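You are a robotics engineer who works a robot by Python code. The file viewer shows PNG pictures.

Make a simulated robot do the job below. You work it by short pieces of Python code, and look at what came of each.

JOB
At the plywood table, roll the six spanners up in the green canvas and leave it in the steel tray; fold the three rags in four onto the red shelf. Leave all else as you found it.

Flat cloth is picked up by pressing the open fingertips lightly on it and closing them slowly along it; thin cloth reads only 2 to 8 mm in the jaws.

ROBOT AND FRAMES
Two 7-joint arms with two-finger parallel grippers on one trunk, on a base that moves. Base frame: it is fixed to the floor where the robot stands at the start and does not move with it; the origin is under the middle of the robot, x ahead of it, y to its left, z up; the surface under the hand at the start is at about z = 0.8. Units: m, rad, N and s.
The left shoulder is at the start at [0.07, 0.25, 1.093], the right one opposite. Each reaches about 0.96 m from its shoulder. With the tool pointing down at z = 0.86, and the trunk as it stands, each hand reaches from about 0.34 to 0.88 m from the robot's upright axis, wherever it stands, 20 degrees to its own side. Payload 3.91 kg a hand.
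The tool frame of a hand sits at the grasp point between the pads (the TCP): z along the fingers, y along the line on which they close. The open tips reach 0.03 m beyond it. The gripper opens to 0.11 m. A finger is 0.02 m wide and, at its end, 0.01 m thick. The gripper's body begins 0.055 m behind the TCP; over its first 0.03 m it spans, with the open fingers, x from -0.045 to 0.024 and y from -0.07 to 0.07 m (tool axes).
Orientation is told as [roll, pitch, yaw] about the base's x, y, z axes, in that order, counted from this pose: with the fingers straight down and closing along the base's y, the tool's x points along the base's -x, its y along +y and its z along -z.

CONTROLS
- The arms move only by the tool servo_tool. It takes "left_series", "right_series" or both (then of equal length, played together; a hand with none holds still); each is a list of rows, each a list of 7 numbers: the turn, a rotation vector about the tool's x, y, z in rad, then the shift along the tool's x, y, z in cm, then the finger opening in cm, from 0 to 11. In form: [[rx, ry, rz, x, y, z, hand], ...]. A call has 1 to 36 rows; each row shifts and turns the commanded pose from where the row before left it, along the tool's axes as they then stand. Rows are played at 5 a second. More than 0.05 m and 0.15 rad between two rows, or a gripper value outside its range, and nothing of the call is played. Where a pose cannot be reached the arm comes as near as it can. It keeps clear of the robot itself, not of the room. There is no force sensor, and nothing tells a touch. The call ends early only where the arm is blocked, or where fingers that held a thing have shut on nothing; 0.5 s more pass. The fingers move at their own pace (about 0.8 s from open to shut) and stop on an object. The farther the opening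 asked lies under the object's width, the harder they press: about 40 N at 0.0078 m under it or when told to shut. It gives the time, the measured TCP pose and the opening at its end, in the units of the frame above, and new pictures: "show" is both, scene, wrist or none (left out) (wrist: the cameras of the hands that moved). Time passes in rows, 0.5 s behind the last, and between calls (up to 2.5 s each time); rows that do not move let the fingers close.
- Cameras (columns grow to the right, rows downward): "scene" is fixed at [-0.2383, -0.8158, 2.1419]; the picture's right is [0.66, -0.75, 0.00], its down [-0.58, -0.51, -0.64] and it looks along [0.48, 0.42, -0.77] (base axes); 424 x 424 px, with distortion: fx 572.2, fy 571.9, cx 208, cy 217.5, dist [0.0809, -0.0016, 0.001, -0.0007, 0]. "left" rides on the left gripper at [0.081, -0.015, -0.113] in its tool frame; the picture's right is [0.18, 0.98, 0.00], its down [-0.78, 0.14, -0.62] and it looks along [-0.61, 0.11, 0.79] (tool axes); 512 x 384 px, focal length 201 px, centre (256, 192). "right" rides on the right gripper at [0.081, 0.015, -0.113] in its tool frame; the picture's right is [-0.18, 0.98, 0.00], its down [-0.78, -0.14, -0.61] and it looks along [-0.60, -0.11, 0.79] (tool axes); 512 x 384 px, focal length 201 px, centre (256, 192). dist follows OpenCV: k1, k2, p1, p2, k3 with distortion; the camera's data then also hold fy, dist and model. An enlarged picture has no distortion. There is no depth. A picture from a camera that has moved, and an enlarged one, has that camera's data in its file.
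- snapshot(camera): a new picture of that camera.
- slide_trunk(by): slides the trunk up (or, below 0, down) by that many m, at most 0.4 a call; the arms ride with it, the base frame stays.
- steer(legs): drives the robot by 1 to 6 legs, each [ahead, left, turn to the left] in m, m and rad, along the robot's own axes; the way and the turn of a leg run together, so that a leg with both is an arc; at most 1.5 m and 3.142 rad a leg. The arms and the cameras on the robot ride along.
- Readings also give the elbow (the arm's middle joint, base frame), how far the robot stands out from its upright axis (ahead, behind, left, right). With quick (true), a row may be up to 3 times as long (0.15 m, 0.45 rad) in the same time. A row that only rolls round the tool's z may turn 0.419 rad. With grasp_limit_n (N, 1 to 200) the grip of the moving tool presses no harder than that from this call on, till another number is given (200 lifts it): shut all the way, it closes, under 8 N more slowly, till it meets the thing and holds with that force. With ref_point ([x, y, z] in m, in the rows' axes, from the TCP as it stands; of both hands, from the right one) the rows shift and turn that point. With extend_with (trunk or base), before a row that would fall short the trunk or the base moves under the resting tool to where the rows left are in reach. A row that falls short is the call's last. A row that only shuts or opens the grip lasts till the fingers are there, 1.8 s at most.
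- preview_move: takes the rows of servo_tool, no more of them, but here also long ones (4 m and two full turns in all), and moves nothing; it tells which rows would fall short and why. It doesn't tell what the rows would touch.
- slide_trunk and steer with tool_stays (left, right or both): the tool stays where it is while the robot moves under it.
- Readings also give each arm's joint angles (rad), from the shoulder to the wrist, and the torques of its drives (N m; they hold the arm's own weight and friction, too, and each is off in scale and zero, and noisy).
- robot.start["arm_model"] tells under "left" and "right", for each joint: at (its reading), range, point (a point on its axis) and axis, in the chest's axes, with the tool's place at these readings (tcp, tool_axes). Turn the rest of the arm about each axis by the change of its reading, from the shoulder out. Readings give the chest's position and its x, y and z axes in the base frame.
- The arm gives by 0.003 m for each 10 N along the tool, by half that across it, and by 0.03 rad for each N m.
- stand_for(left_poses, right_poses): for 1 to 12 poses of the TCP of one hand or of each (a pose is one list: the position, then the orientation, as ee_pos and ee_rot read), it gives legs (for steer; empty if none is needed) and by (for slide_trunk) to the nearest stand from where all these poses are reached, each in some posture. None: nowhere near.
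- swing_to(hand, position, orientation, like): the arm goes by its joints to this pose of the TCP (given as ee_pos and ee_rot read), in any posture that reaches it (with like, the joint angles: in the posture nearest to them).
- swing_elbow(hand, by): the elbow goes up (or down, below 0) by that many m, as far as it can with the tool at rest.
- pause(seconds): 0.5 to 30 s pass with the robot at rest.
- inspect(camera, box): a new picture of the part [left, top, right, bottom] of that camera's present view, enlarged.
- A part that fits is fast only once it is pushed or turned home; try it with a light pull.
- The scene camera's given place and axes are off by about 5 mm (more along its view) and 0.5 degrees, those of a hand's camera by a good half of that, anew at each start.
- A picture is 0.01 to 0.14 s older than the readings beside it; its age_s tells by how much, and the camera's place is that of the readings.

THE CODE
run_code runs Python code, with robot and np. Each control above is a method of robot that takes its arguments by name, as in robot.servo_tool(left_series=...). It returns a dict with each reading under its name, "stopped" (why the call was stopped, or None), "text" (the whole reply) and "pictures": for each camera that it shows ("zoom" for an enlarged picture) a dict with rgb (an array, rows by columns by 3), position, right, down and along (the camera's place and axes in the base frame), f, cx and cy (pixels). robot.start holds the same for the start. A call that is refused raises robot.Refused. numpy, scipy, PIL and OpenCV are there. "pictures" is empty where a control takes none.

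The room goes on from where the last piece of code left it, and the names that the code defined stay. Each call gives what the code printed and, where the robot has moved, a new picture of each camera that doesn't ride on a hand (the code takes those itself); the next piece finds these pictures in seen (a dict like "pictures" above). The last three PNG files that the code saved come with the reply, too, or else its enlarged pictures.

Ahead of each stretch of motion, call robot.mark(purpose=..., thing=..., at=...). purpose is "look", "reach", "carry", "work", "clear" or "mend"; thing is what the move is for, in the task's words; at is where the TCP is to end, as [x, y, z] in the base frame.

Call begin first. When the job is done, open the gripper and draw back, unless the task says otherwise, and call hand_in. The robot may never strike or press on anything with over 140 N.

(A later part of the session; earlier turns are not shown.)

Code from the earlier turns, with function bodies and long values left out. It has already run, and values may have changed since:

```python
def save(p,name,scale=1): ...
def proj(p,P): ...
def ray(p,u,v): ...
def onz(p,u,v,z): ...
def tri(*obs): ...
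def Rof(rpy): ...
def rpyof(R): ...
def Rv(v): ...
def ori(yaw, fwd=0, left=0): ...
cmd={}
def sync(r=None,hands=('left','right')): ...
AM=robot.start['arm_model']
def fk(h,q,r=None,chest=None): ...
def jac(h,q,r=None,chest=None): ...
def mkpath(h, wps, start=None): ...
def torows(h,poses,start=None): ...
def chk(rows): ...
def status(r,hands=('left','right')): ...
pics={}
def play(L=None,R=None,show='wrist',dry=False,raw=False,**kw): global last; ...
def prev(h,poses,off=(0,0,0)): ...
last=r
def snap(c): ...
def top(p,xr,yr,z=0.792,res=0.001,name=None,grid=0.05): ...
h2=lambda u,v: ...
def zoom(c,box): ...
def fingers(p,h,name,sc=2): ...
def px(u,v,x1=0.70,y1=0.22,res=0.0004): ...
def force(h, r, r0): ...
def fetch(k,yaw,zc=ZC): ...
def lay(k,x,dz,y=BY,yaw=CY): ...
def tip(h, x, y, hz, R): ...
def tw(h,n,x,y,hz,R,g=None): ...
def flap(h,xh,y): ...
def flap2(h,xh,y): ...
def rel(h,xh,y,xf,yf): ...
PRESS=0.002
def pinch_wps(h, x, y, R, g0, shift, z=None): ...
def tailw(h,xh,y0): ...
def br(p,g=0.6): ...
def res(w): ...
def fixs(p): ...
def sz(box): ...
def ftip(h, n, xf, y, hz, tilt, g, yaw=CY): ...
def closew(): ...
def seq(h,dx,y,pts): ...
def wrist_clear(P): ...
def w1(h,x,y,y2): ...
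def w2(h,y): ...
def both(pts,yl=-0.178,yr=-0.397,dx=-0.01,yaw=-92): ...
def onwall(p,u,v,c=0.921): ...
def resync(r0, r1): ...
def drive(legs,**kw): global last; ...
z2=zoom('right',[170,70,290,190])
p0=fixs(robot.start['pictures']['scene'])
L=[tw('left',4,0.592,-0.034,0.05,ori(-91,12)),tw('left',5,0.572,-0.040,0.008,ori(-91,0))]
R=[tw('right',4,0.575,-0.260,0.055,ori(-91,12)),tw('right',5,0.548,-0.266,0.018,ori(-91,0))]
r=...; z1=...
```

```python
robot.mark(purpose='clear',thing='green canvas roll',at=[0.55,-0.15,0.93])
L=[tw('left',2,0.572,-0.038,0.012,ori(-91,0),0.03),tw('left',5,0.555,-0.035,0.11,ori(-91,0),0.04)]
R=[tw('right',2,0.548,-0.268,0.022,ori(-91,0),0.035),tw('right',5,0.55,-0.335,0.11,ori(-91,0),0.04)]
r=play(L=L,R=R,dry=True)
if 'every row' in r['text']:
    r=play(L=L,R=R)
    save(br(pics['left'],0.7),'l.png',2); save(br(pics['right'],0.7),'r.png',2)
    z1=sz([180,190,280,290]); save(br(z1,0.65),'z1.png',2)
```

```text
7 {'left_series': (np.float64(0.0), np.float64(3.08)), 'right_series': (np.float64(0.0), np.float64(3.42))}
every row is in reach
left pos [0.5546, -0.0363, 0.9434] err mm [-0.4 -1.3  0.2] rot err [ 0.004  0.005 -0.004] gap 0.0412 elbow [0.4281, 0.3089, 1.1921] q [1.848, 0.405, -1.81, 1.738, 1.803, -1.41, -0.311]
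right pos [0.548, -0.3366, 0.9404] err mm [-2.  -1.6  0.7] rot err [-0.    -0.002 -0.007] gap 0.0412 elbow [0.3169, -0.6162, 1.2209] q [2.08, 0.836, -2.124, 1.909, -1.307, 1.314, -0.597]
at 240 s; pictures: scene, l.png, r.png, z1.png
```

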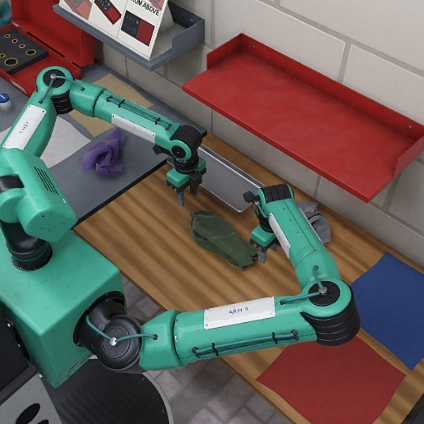

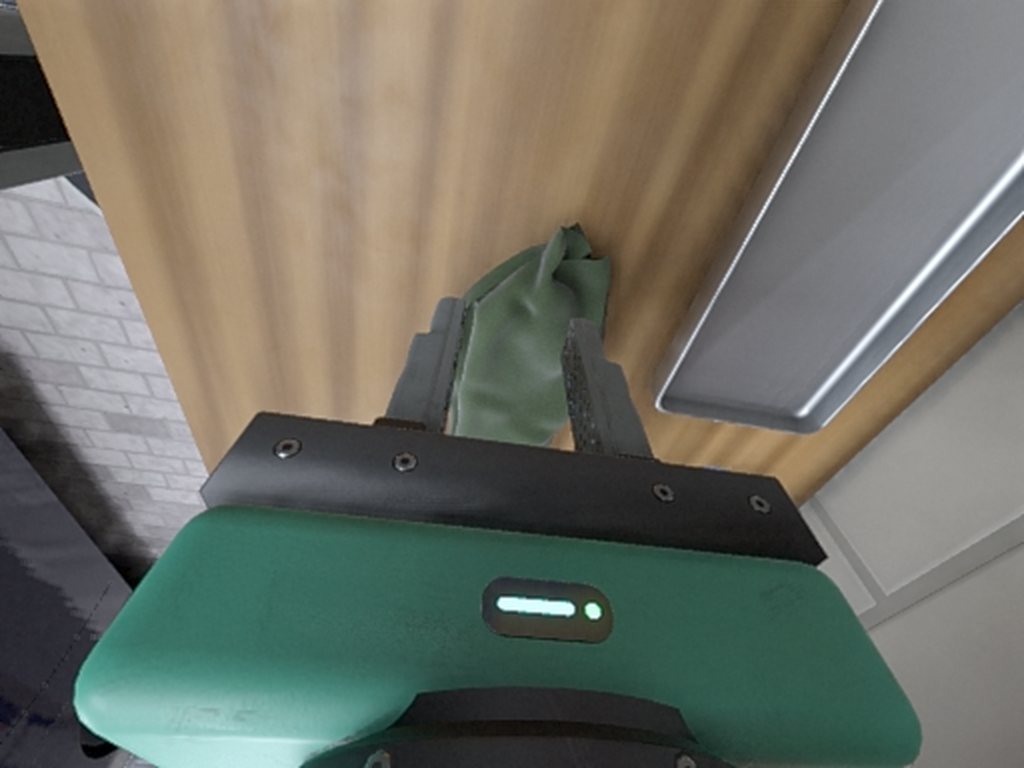

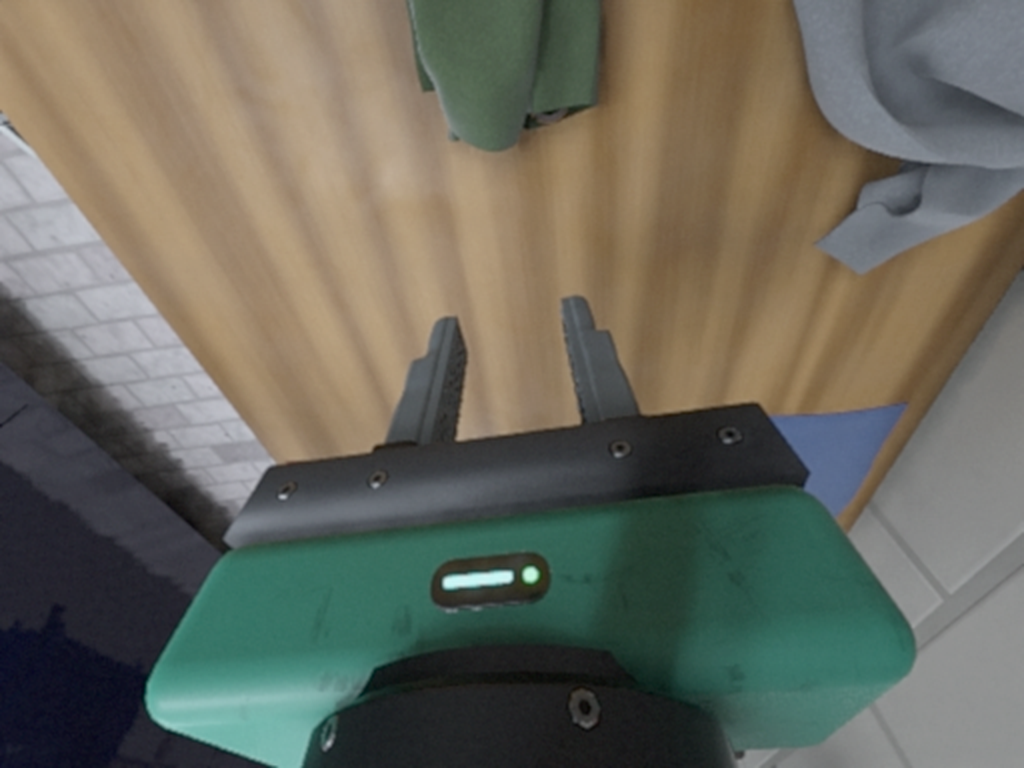

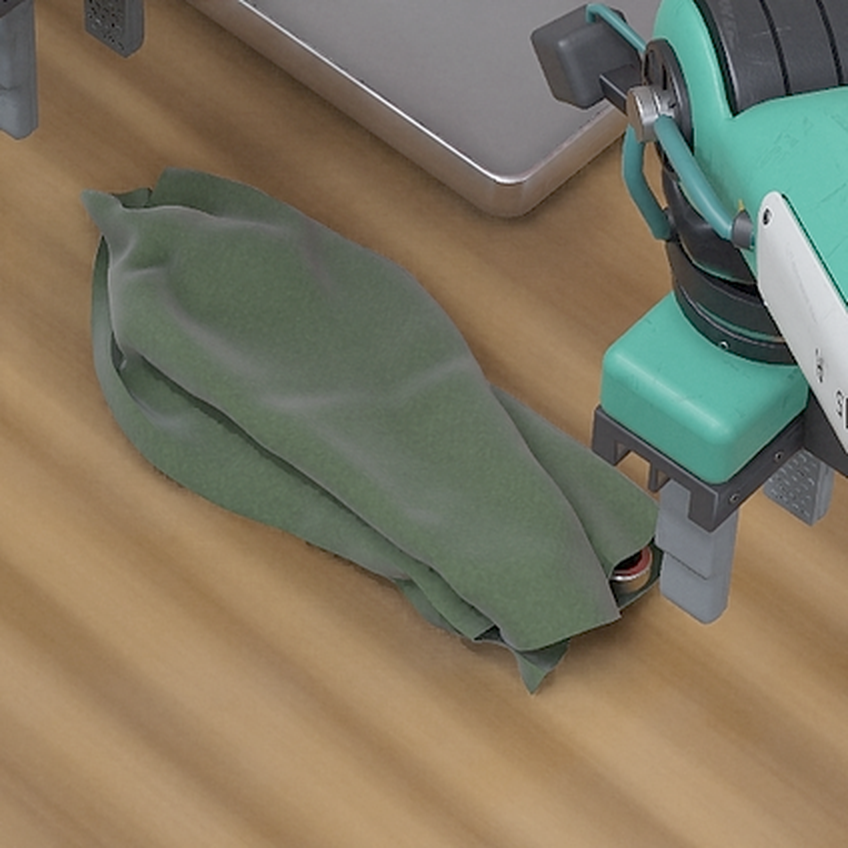

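```python
za=sz([222,240,262,280]); save(br(za,0.55),'za.png',2)
zb=sz([184,203,228,255]); save(br(zb,0.55),'zb.png',2)
zc=zoom('left',[215,100,325,200]); save(br(zc,0.6),'zc.png',2)
```

```text
at 240 s; pictures: za.png, zb.png, zc.png
```

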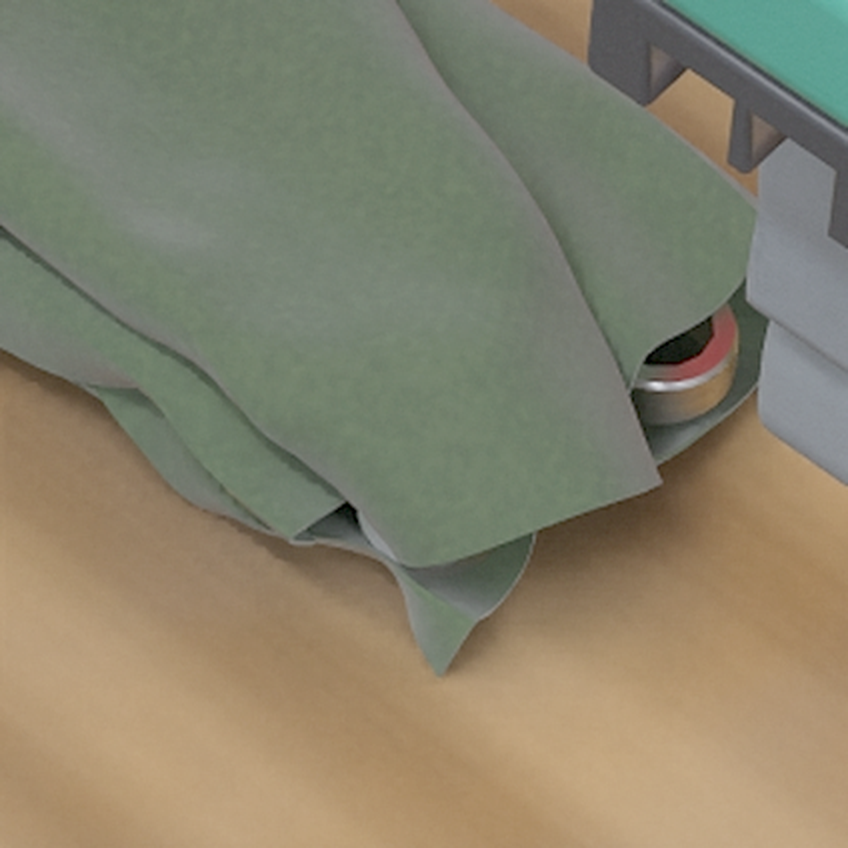

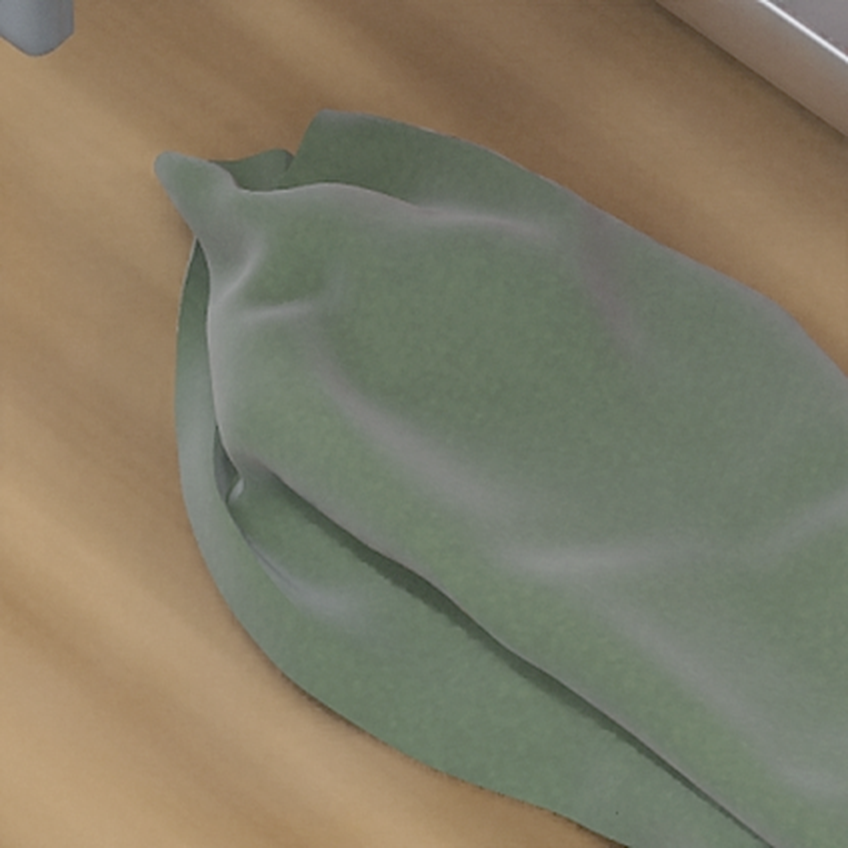

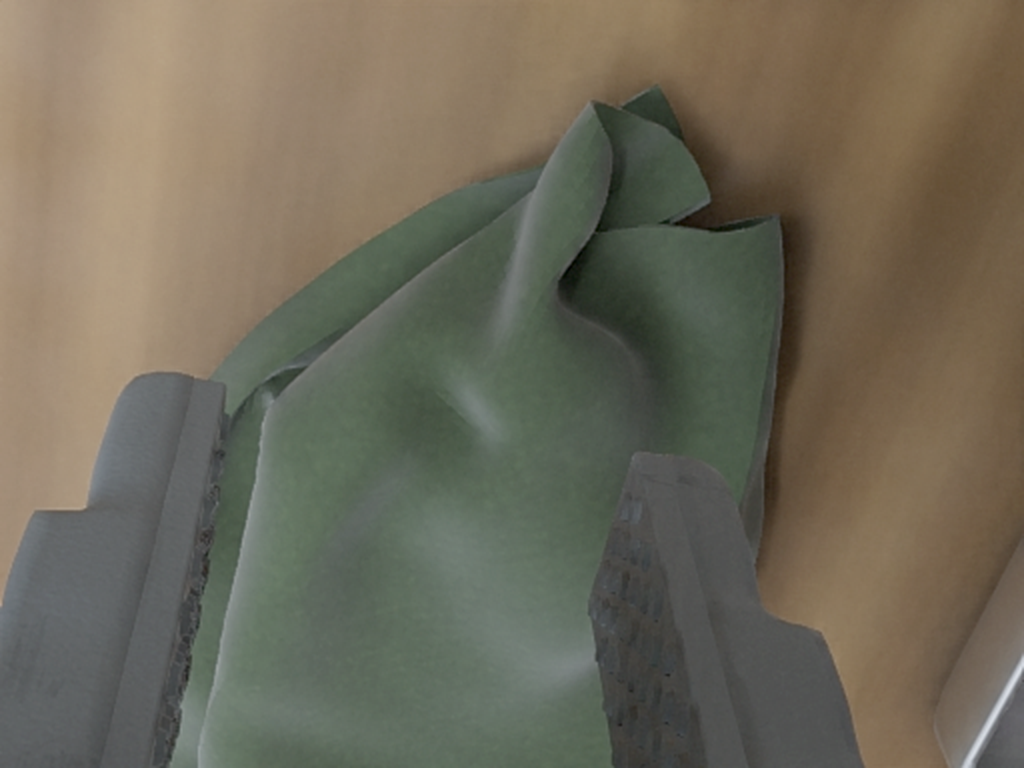

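```python
top(br(z1,0.6),(0.47,0.70),(-0.32,0.02),z=0.803,res=0.0004,name='t.png',grid=0.02)
top(br(pics['left'],0.6),(0.47,0.70),(-0.32,0.02),z=0.803,res=0.0004,name='t2.png',grid=0.02)
zd=zoom('right',[190,0,320,98]); save(br(zd,0.6),'zd.png',2)
for nm,(u,v) in dict(tailR=(295,540),innerR=(440,675),pleat=(660,485),topfold=(420,565),e1=(130,385),e2=(200,505),ring=(690,370)).items():
    print(nm,onz(za,u/2,v/2,0.803).round(3),onz(za,u/2,v/2,0.815).round(3),onz(za,u/2,v/2,0.83).round(3))
print(AM['left'] if isinstance(AM,dict) else AM)
```

```text
tailR [ 0.532 -0.246  0.803] [ 0.525 -0.251  0.815] [ 0.516 -0.257  0.83 ]
innerR [ 0.528 -0.274  0.803] [ 0.521 -0.279  0.815] [ 0.512 -0.285  0.83 ]
pleat [ 0.571 -0.277  0.803] [ 0.564 -0.282  0.815] [ 0.555 -0.288  0.83 ]
topfold [ 0.54  -0.261  0.803] [ 0.533 -0.266  0.815] [ 0.524 -0.272  0.83 ]
e1 [ 0.537 -0.212  0.803] [ 0.53  -0.218  0.815] [ 0.522 -0.224  0.83 ]
e2 [ 0.528 -0.232  0.803] [ 0.521 -0.238  0.815] [ 0.513 -0.244  0.83 ]
ring [ 0.589 -0.269  0.803] [ 0.582 -0.273  0.815] [ 0.573 -0.28   0.83 ]
{'at': [1.65876, 0.60231, -1.44845, 1.80327, 1.67883, -1.71932, 1.21649], 'range': [[-1.15192, 2.96706], [-0.40143, 2.56563], [-2.56563, 2.56563], [0.03491, 2.51327], [-2.86234, 2.86234], [-2.00713, 2.00713], [-3.00197, 3.00197]], 'point': [[0.0659, 0.1752, 0.0005], [0.0659, 0.2508, 0.0004], [0.1644, 0.3188, 0.0094], [0.4051, 0.4611, 0.0339], [0.4645, 0.3587, 0.0541], [0.5513, 0.1256, 0.0922], [0.5517, 0.1255, 0.0372]], 'axis': [[0.0, -1.0, 0.0007], [-0.0915, 0.0007, 0.9958], [-0.8206, -0.5666, -0.075], [0.1597, -0.1013, -0.982], [-0.3449, 0.9263, -0.1516], [-0.9368, -0.3498, -0.0064], [-0.0073, 0.0013, 1.0]], 'slides': [False, False, False, False, False, False, False], 'tcp': [0.5526, 0.1254, -0.0978], 'tool_axes':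 [[-1.0, -0.0031, -0.0073], [-0.003, 1.0, -0.0013], [0.0073, -0.0013, -1.0]]}
at 240 s; pictures: t.png, t2.png, zd.png
```

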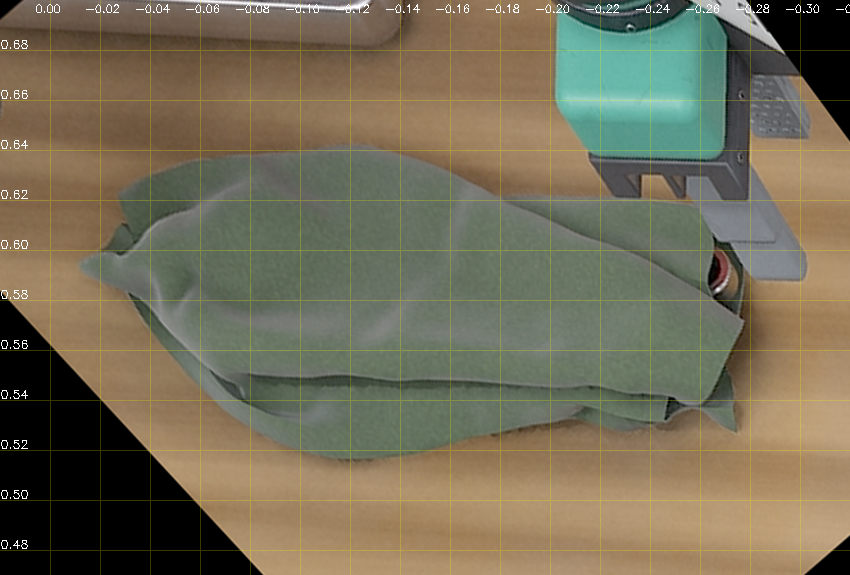

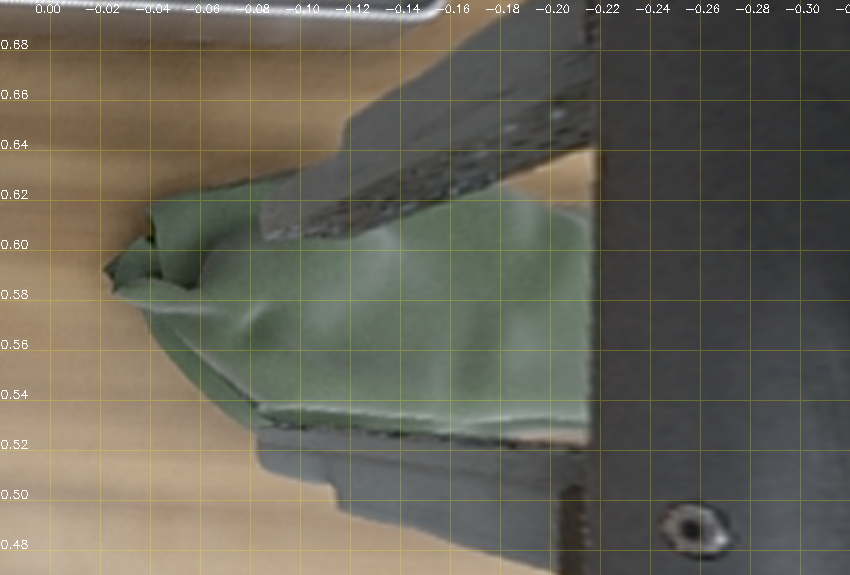

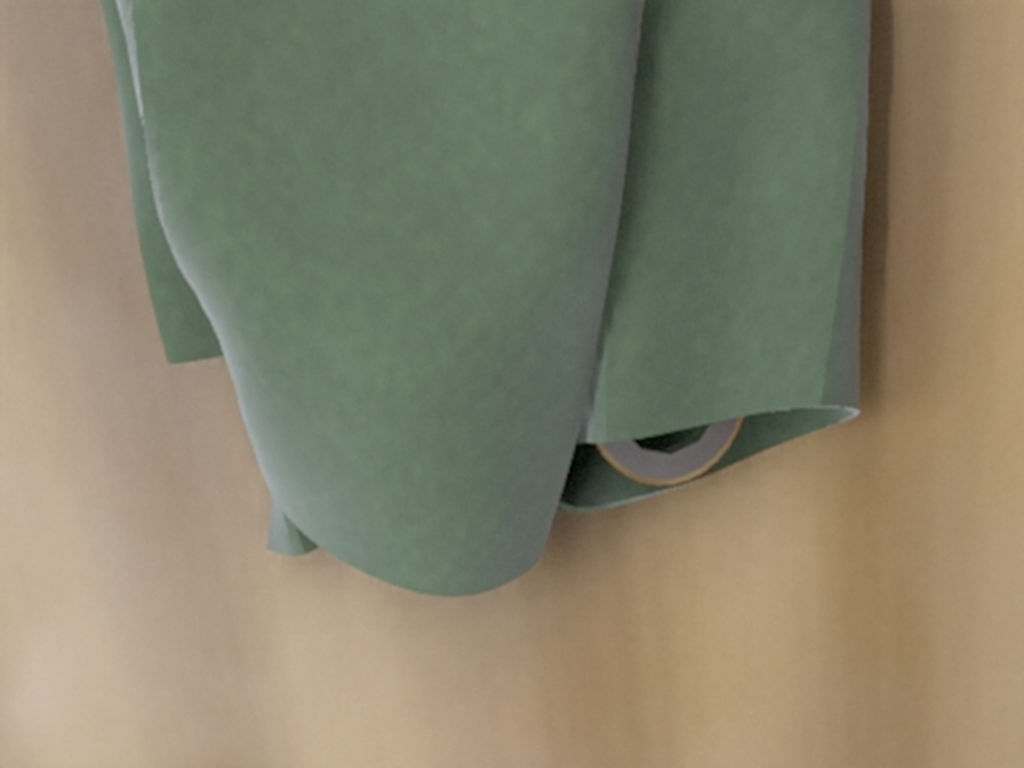

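```python
print(PRESS)
robot.mark(purpose='mend',thing='green canvas (open the slack roll by its tail)',at=[0.53,-0.118,0.83])
R_=ori(-91,0)
yy=-0.116
L=[tw('left',5,0.515,yy+0.005,0.03,R_,0.037),tw('left',2,0.515,yy,0.005,R_,0.037),tw('left',2,0.531,yy,0.004,R_,0.037),tw('left',2,0.531,yy,-PRESS,R_,0.037)]
r0=last
r=play(L=L,dry=True)
if 'every row' in r['text']:
    r=play(L=L)
    print(force('left',r,r0))
    save(br(zoom('left',[176,110,336,230]),0.6),'l.png',2)
    z1=sz([180,190,280,290]); save(br(z1,0.65),'z1.png',2)
```

```text
0.002
11 {'left_series': (np.float64(0.0), np.float64(3.18))}
every row is in reach
left pos [0.5302, -0.1176, 0.8347] err mm [-0.8 -1.6  3.5] rot err [ 0.003 -0.    -0.004] gap 0.0378 elbow [0.459, 0.2301, 1.1371] q [1.7, 0.201, -1.895, 1.672, 1.667, -1.265, -0.155]
[-0.7  1.3 -7. ]
at 243 s; pictures: scene, l.png, z1.png
```

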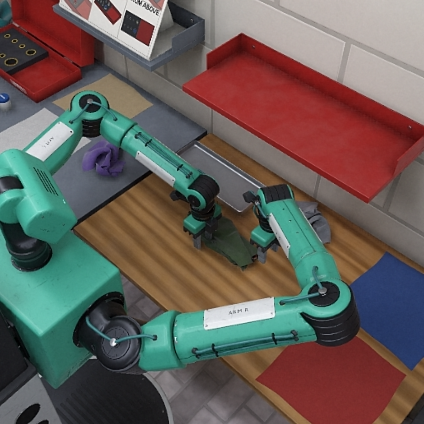

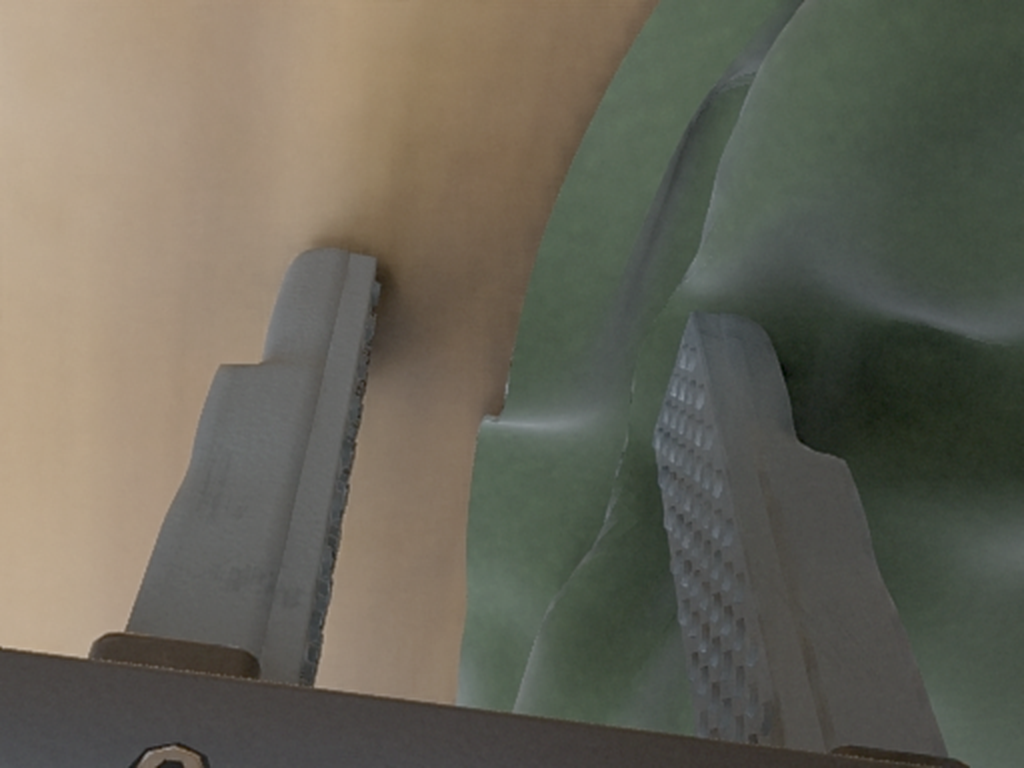

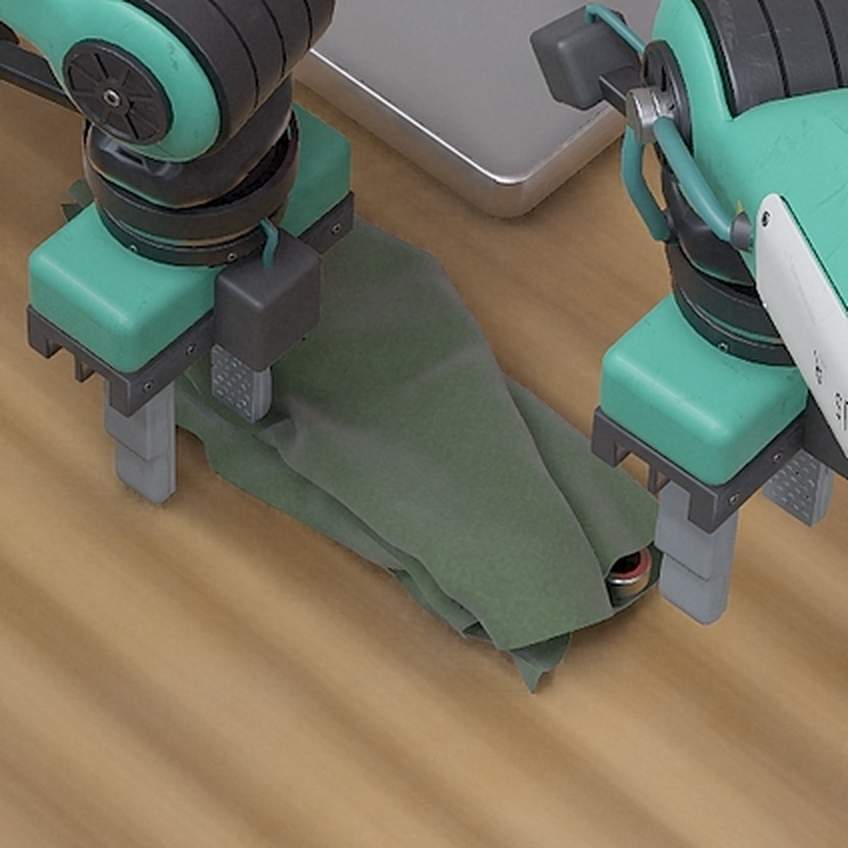

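```python
L=pinch_wps('left',0.531,yy,R_,0.037,(0.004,0))+[tw('left',6,0.565,yy,0.06,ori(-91,5))]
r=play(L=L)
save(br(pics['left'],0.6),'l.png',2)
save(br(snap('right'),0.6),'r.png',2)
z1=sz([180,190,280,290]); save(br(z1,0.65),'z1.png',2)
```

```text
left pos [0.5614, -0.1168, 0.8932] err mm [-1.  -0.8  0.1] rot err [ 0.002  0.007 -0.006] gap 0.008 elbow [0.453, 0.2338, 1.1711] q [1.782, 0.209, -1.85, 1.642, 1.679, -1.311, -0.194]
at 253 s; pictures: scene, l.png, r.png, z1.png
```

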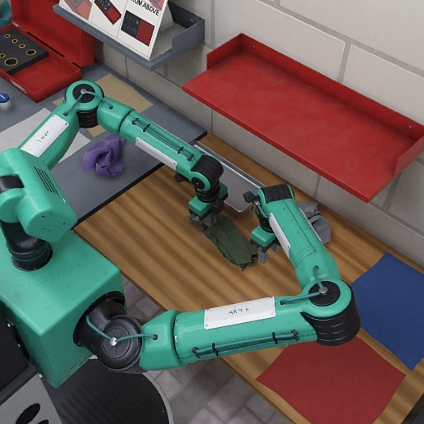

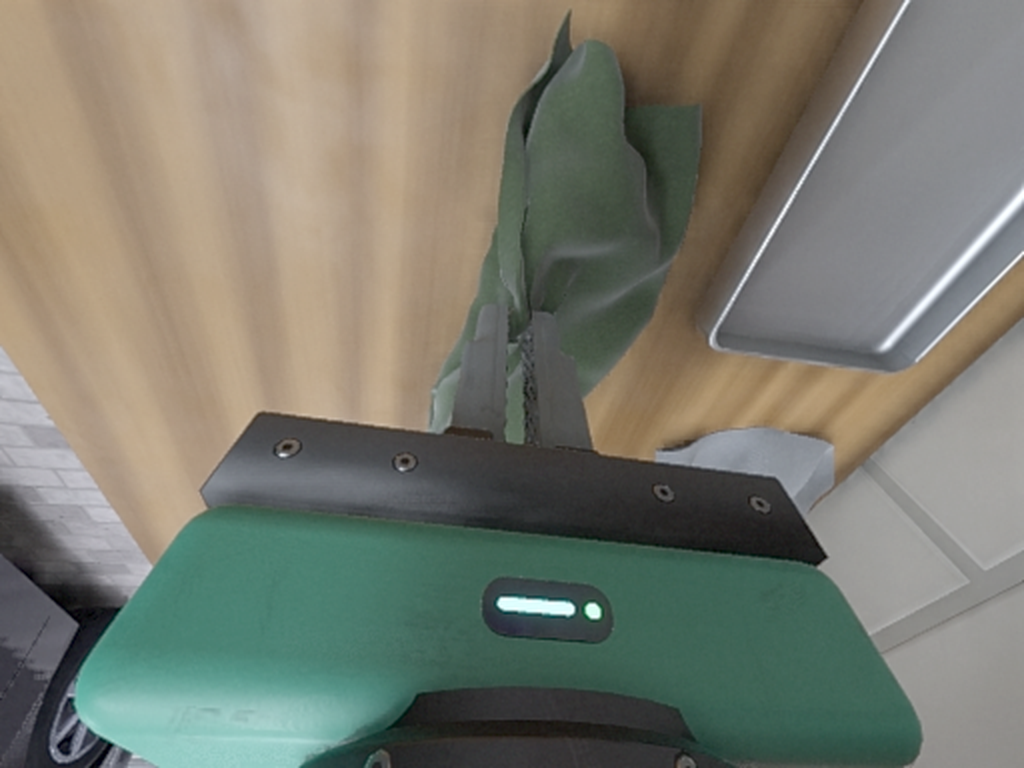

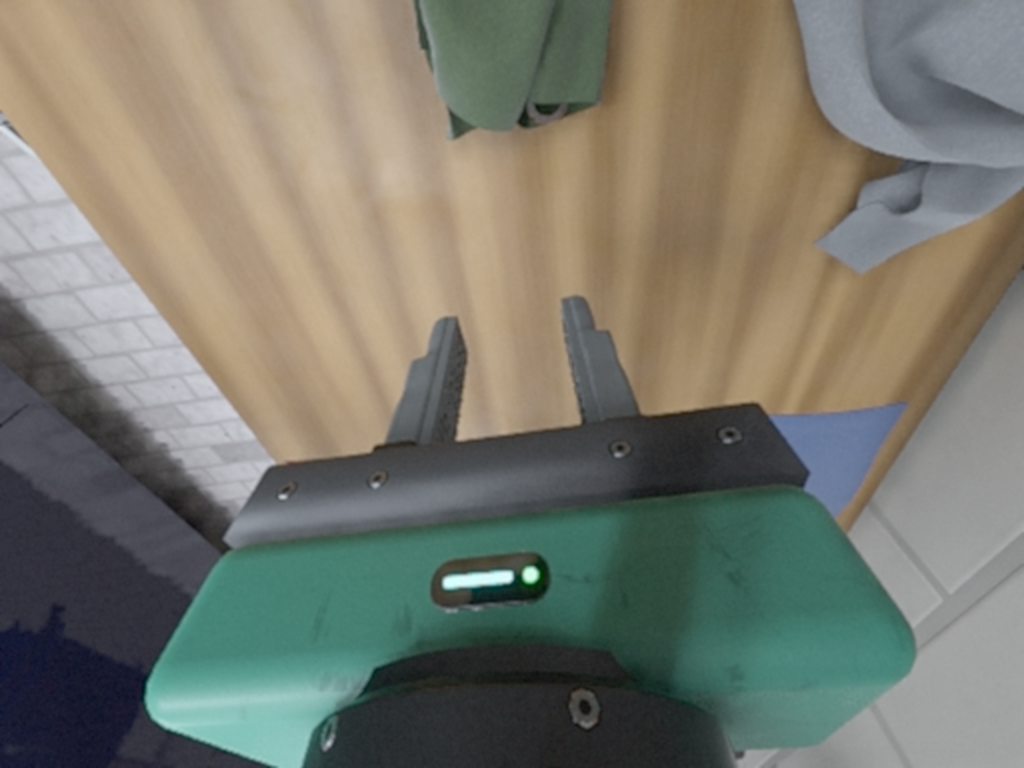

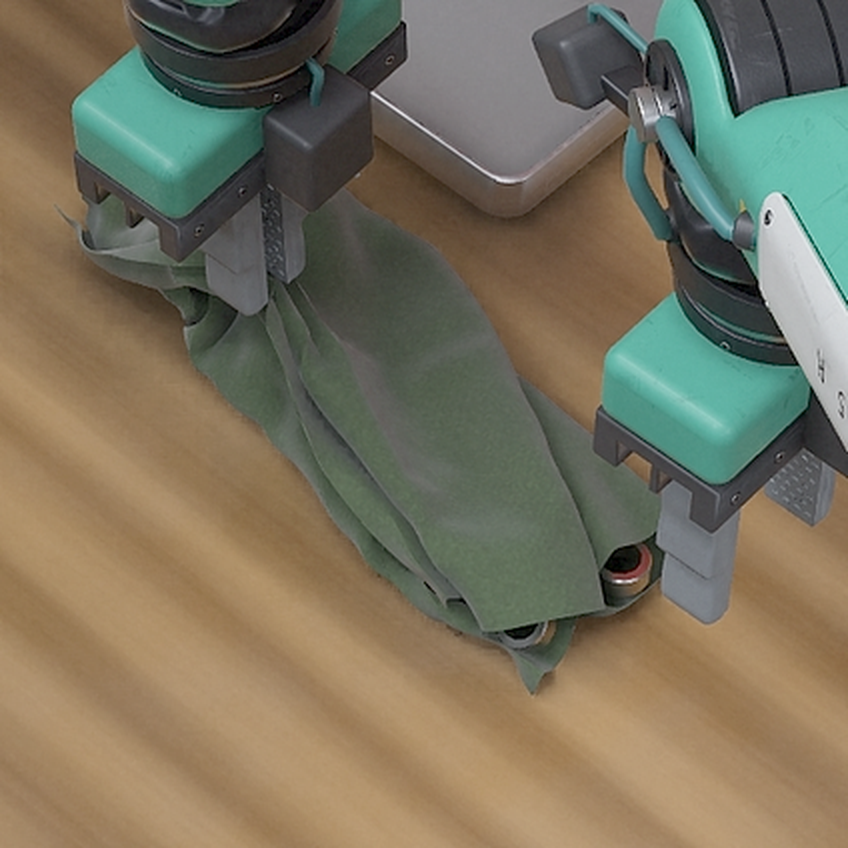

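```python
za=sz([185,210,230,255]); save(br(za,0.5),'za.png',2)
zb=sz([210,235,258,283]); save(br(zb,0.5),'zb.png',2)
save(br(zoom('left',[200,100,320,220]),0.55),'l.png',2)
print(force('left',last,r0))
```

```text
[-1.7  2.4  2. ]
at 253 s; pictures: za.png, zb.png, l.png
```

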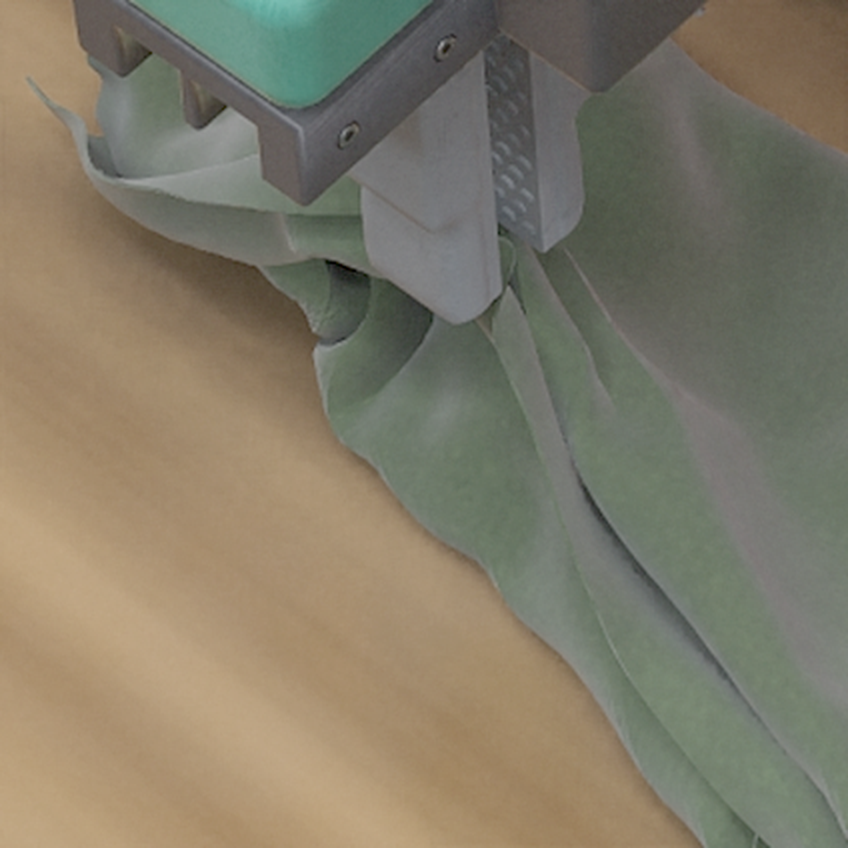

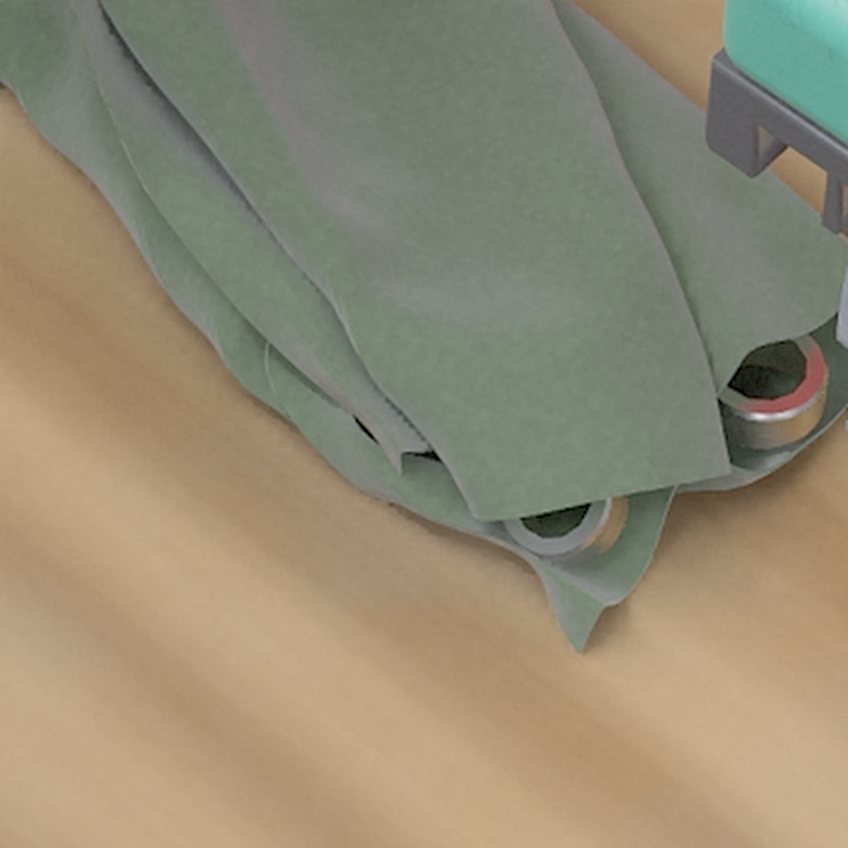

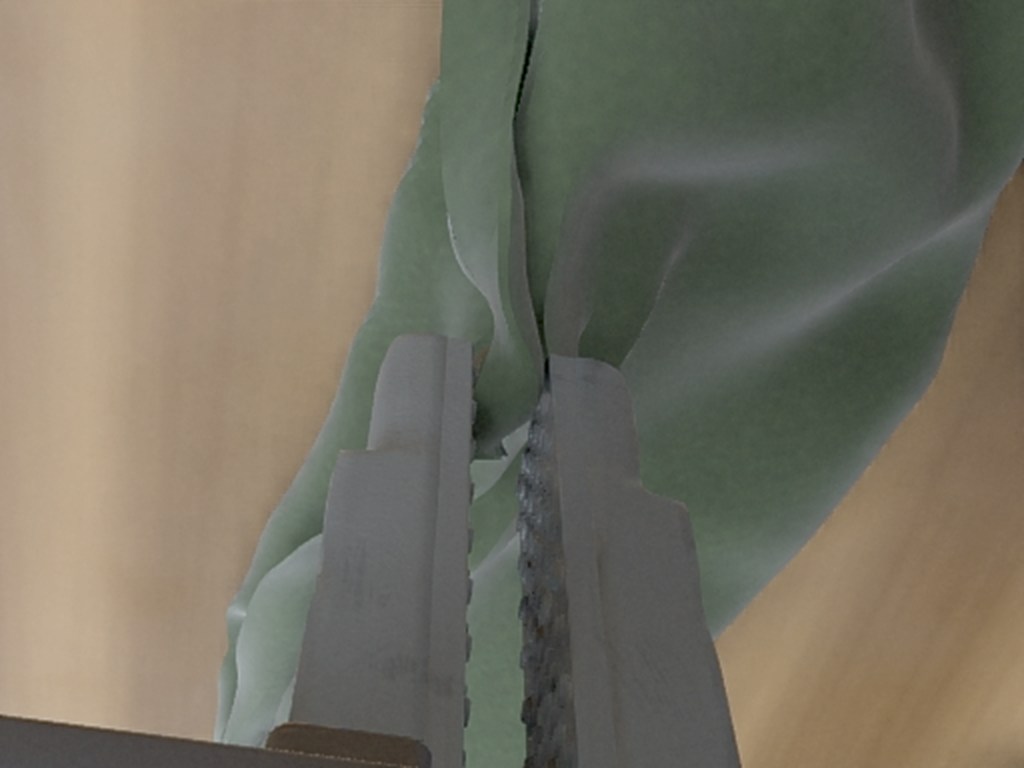

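```python
L=[tw('left',3,0.61,-0.122,0.066,ori(-91,5)),tw('left',6,0.70,-0.135,0.05,ori(-91,0))]
print(wrist_clear(mkpath('left',L)))
r=play(L=L,dry=True)
if 'every row' in r['text']:
    r=play(L=L)
    save(br(pics['left'],0.6),'l.png',2)
    save(br(snap('right'),0.6),'r.png',2)
    z1=sz([180,180,290,290]); save(br(z1,0.65),'z1.png',2)
```

```text
0.01
9 {'left_series': (np.float64(0.015), np.float64(1.67))}
every row is in reach
left pos [0.6983, -0.1363, 0.8827] err mm [-1.7 -1.3 -0.5] rot err [ 0.002  0.004 -0.006] gap 0.008 elbow [0.465, 0.1519, 1.1229] q [1.656, 0.007, -1.796, 0.983, 1.768, -1.433, -0.642]
at 255 s; pictures: scene, l.png, r.png, z1.png
```

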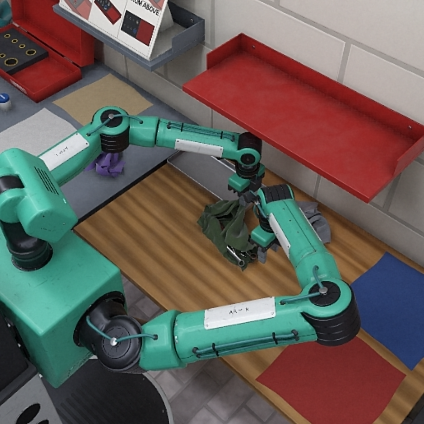

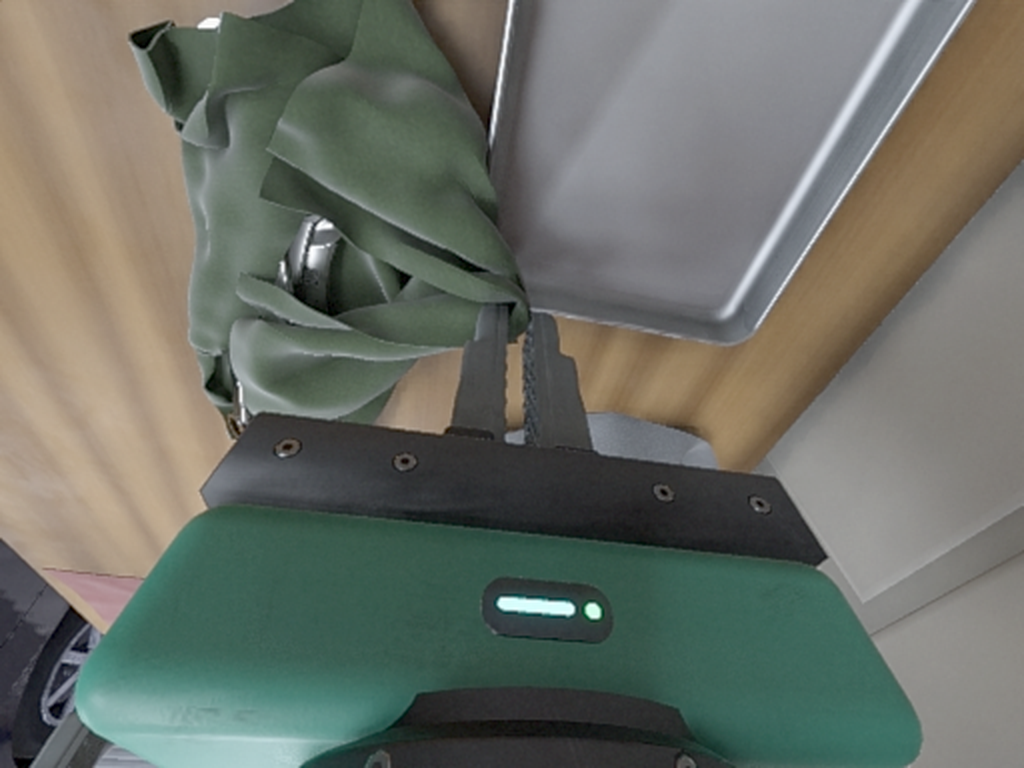

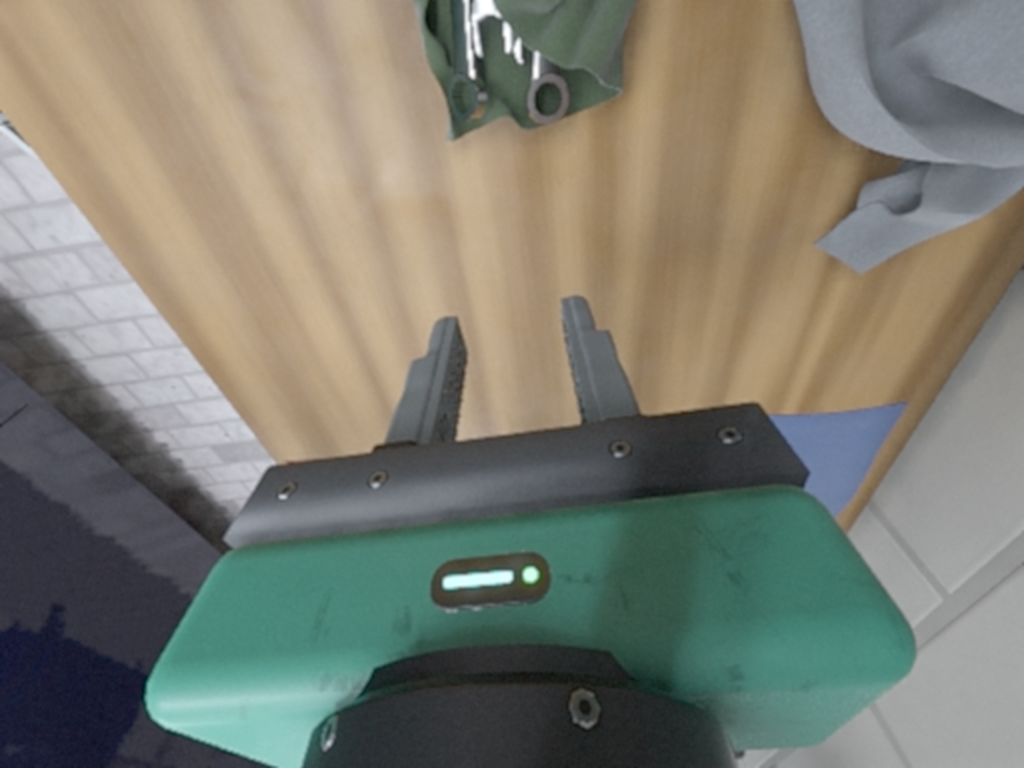

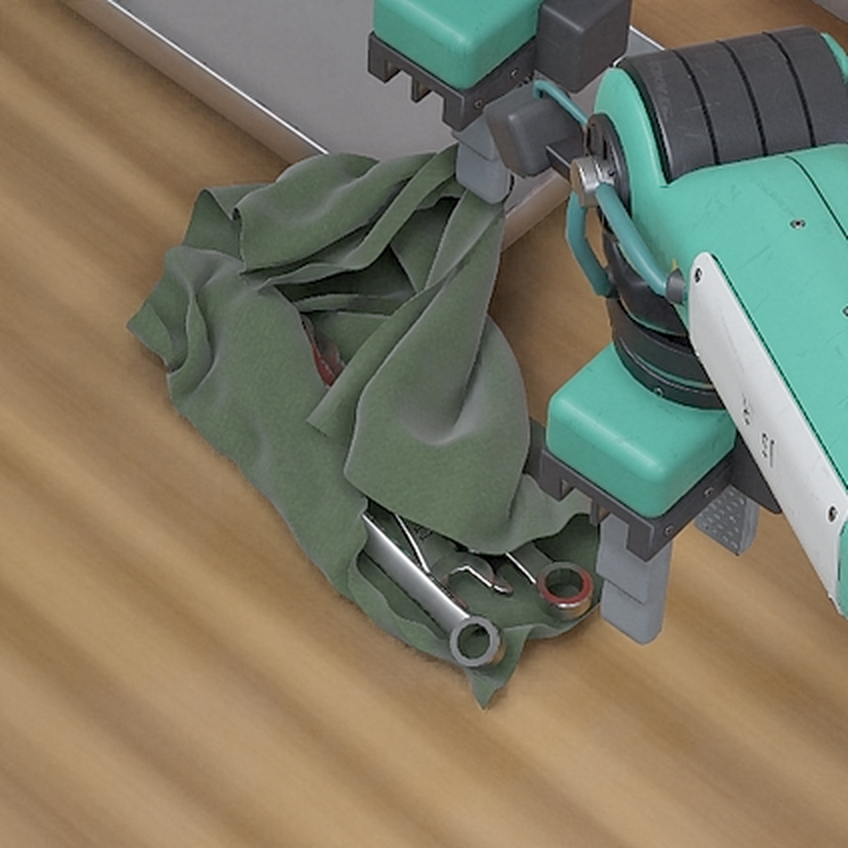

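```python
zl=zoom('left',[50,0,280,230]); save(br(zl,0.55),'zl.png',2)
za=sz([190,195,250,255]); save(br(za,0.5),'za.png',2)
zb=sz([212,222,267,277]); save(br(zb,0.5),'zb.png',2)
Lp=pics['left']
print(tri((Lp,120,139),(z1,155,211)))
print(tri((Lp,130,97.5),(z1,131,143)),tri((Lp,130,97.5),(z1,119,136)),tri((Lp,134,75),(z1,119,136)))
print(tri((Lp,65,18),(z1,64,162)))
```

```text
(array([ 0.57588807, -0.14863303,  0.82272834]), [0.0006046496600820289, 0.0006046496600820749])
(array([ 0.60301614, -0.10294222,  0.84353347]), [0.0007908053927864392, 0.0007908053927864096]) (array([ 0.60226099, -0.09777439,  0.84780304]), [0.0056729736149147714, 0.005672973614914726]) (array([ 0.60585422, -0.08881618,  0.83837128]), [0.001224362995046066, 0.0012243629950460075])
(array([ 0.56441343, -0.06629157,  0.82722691]), [0.0002559221613157899, 0.00025592216131556063])
at 255 s; pictures: zl.png, za.png, zb.png
```

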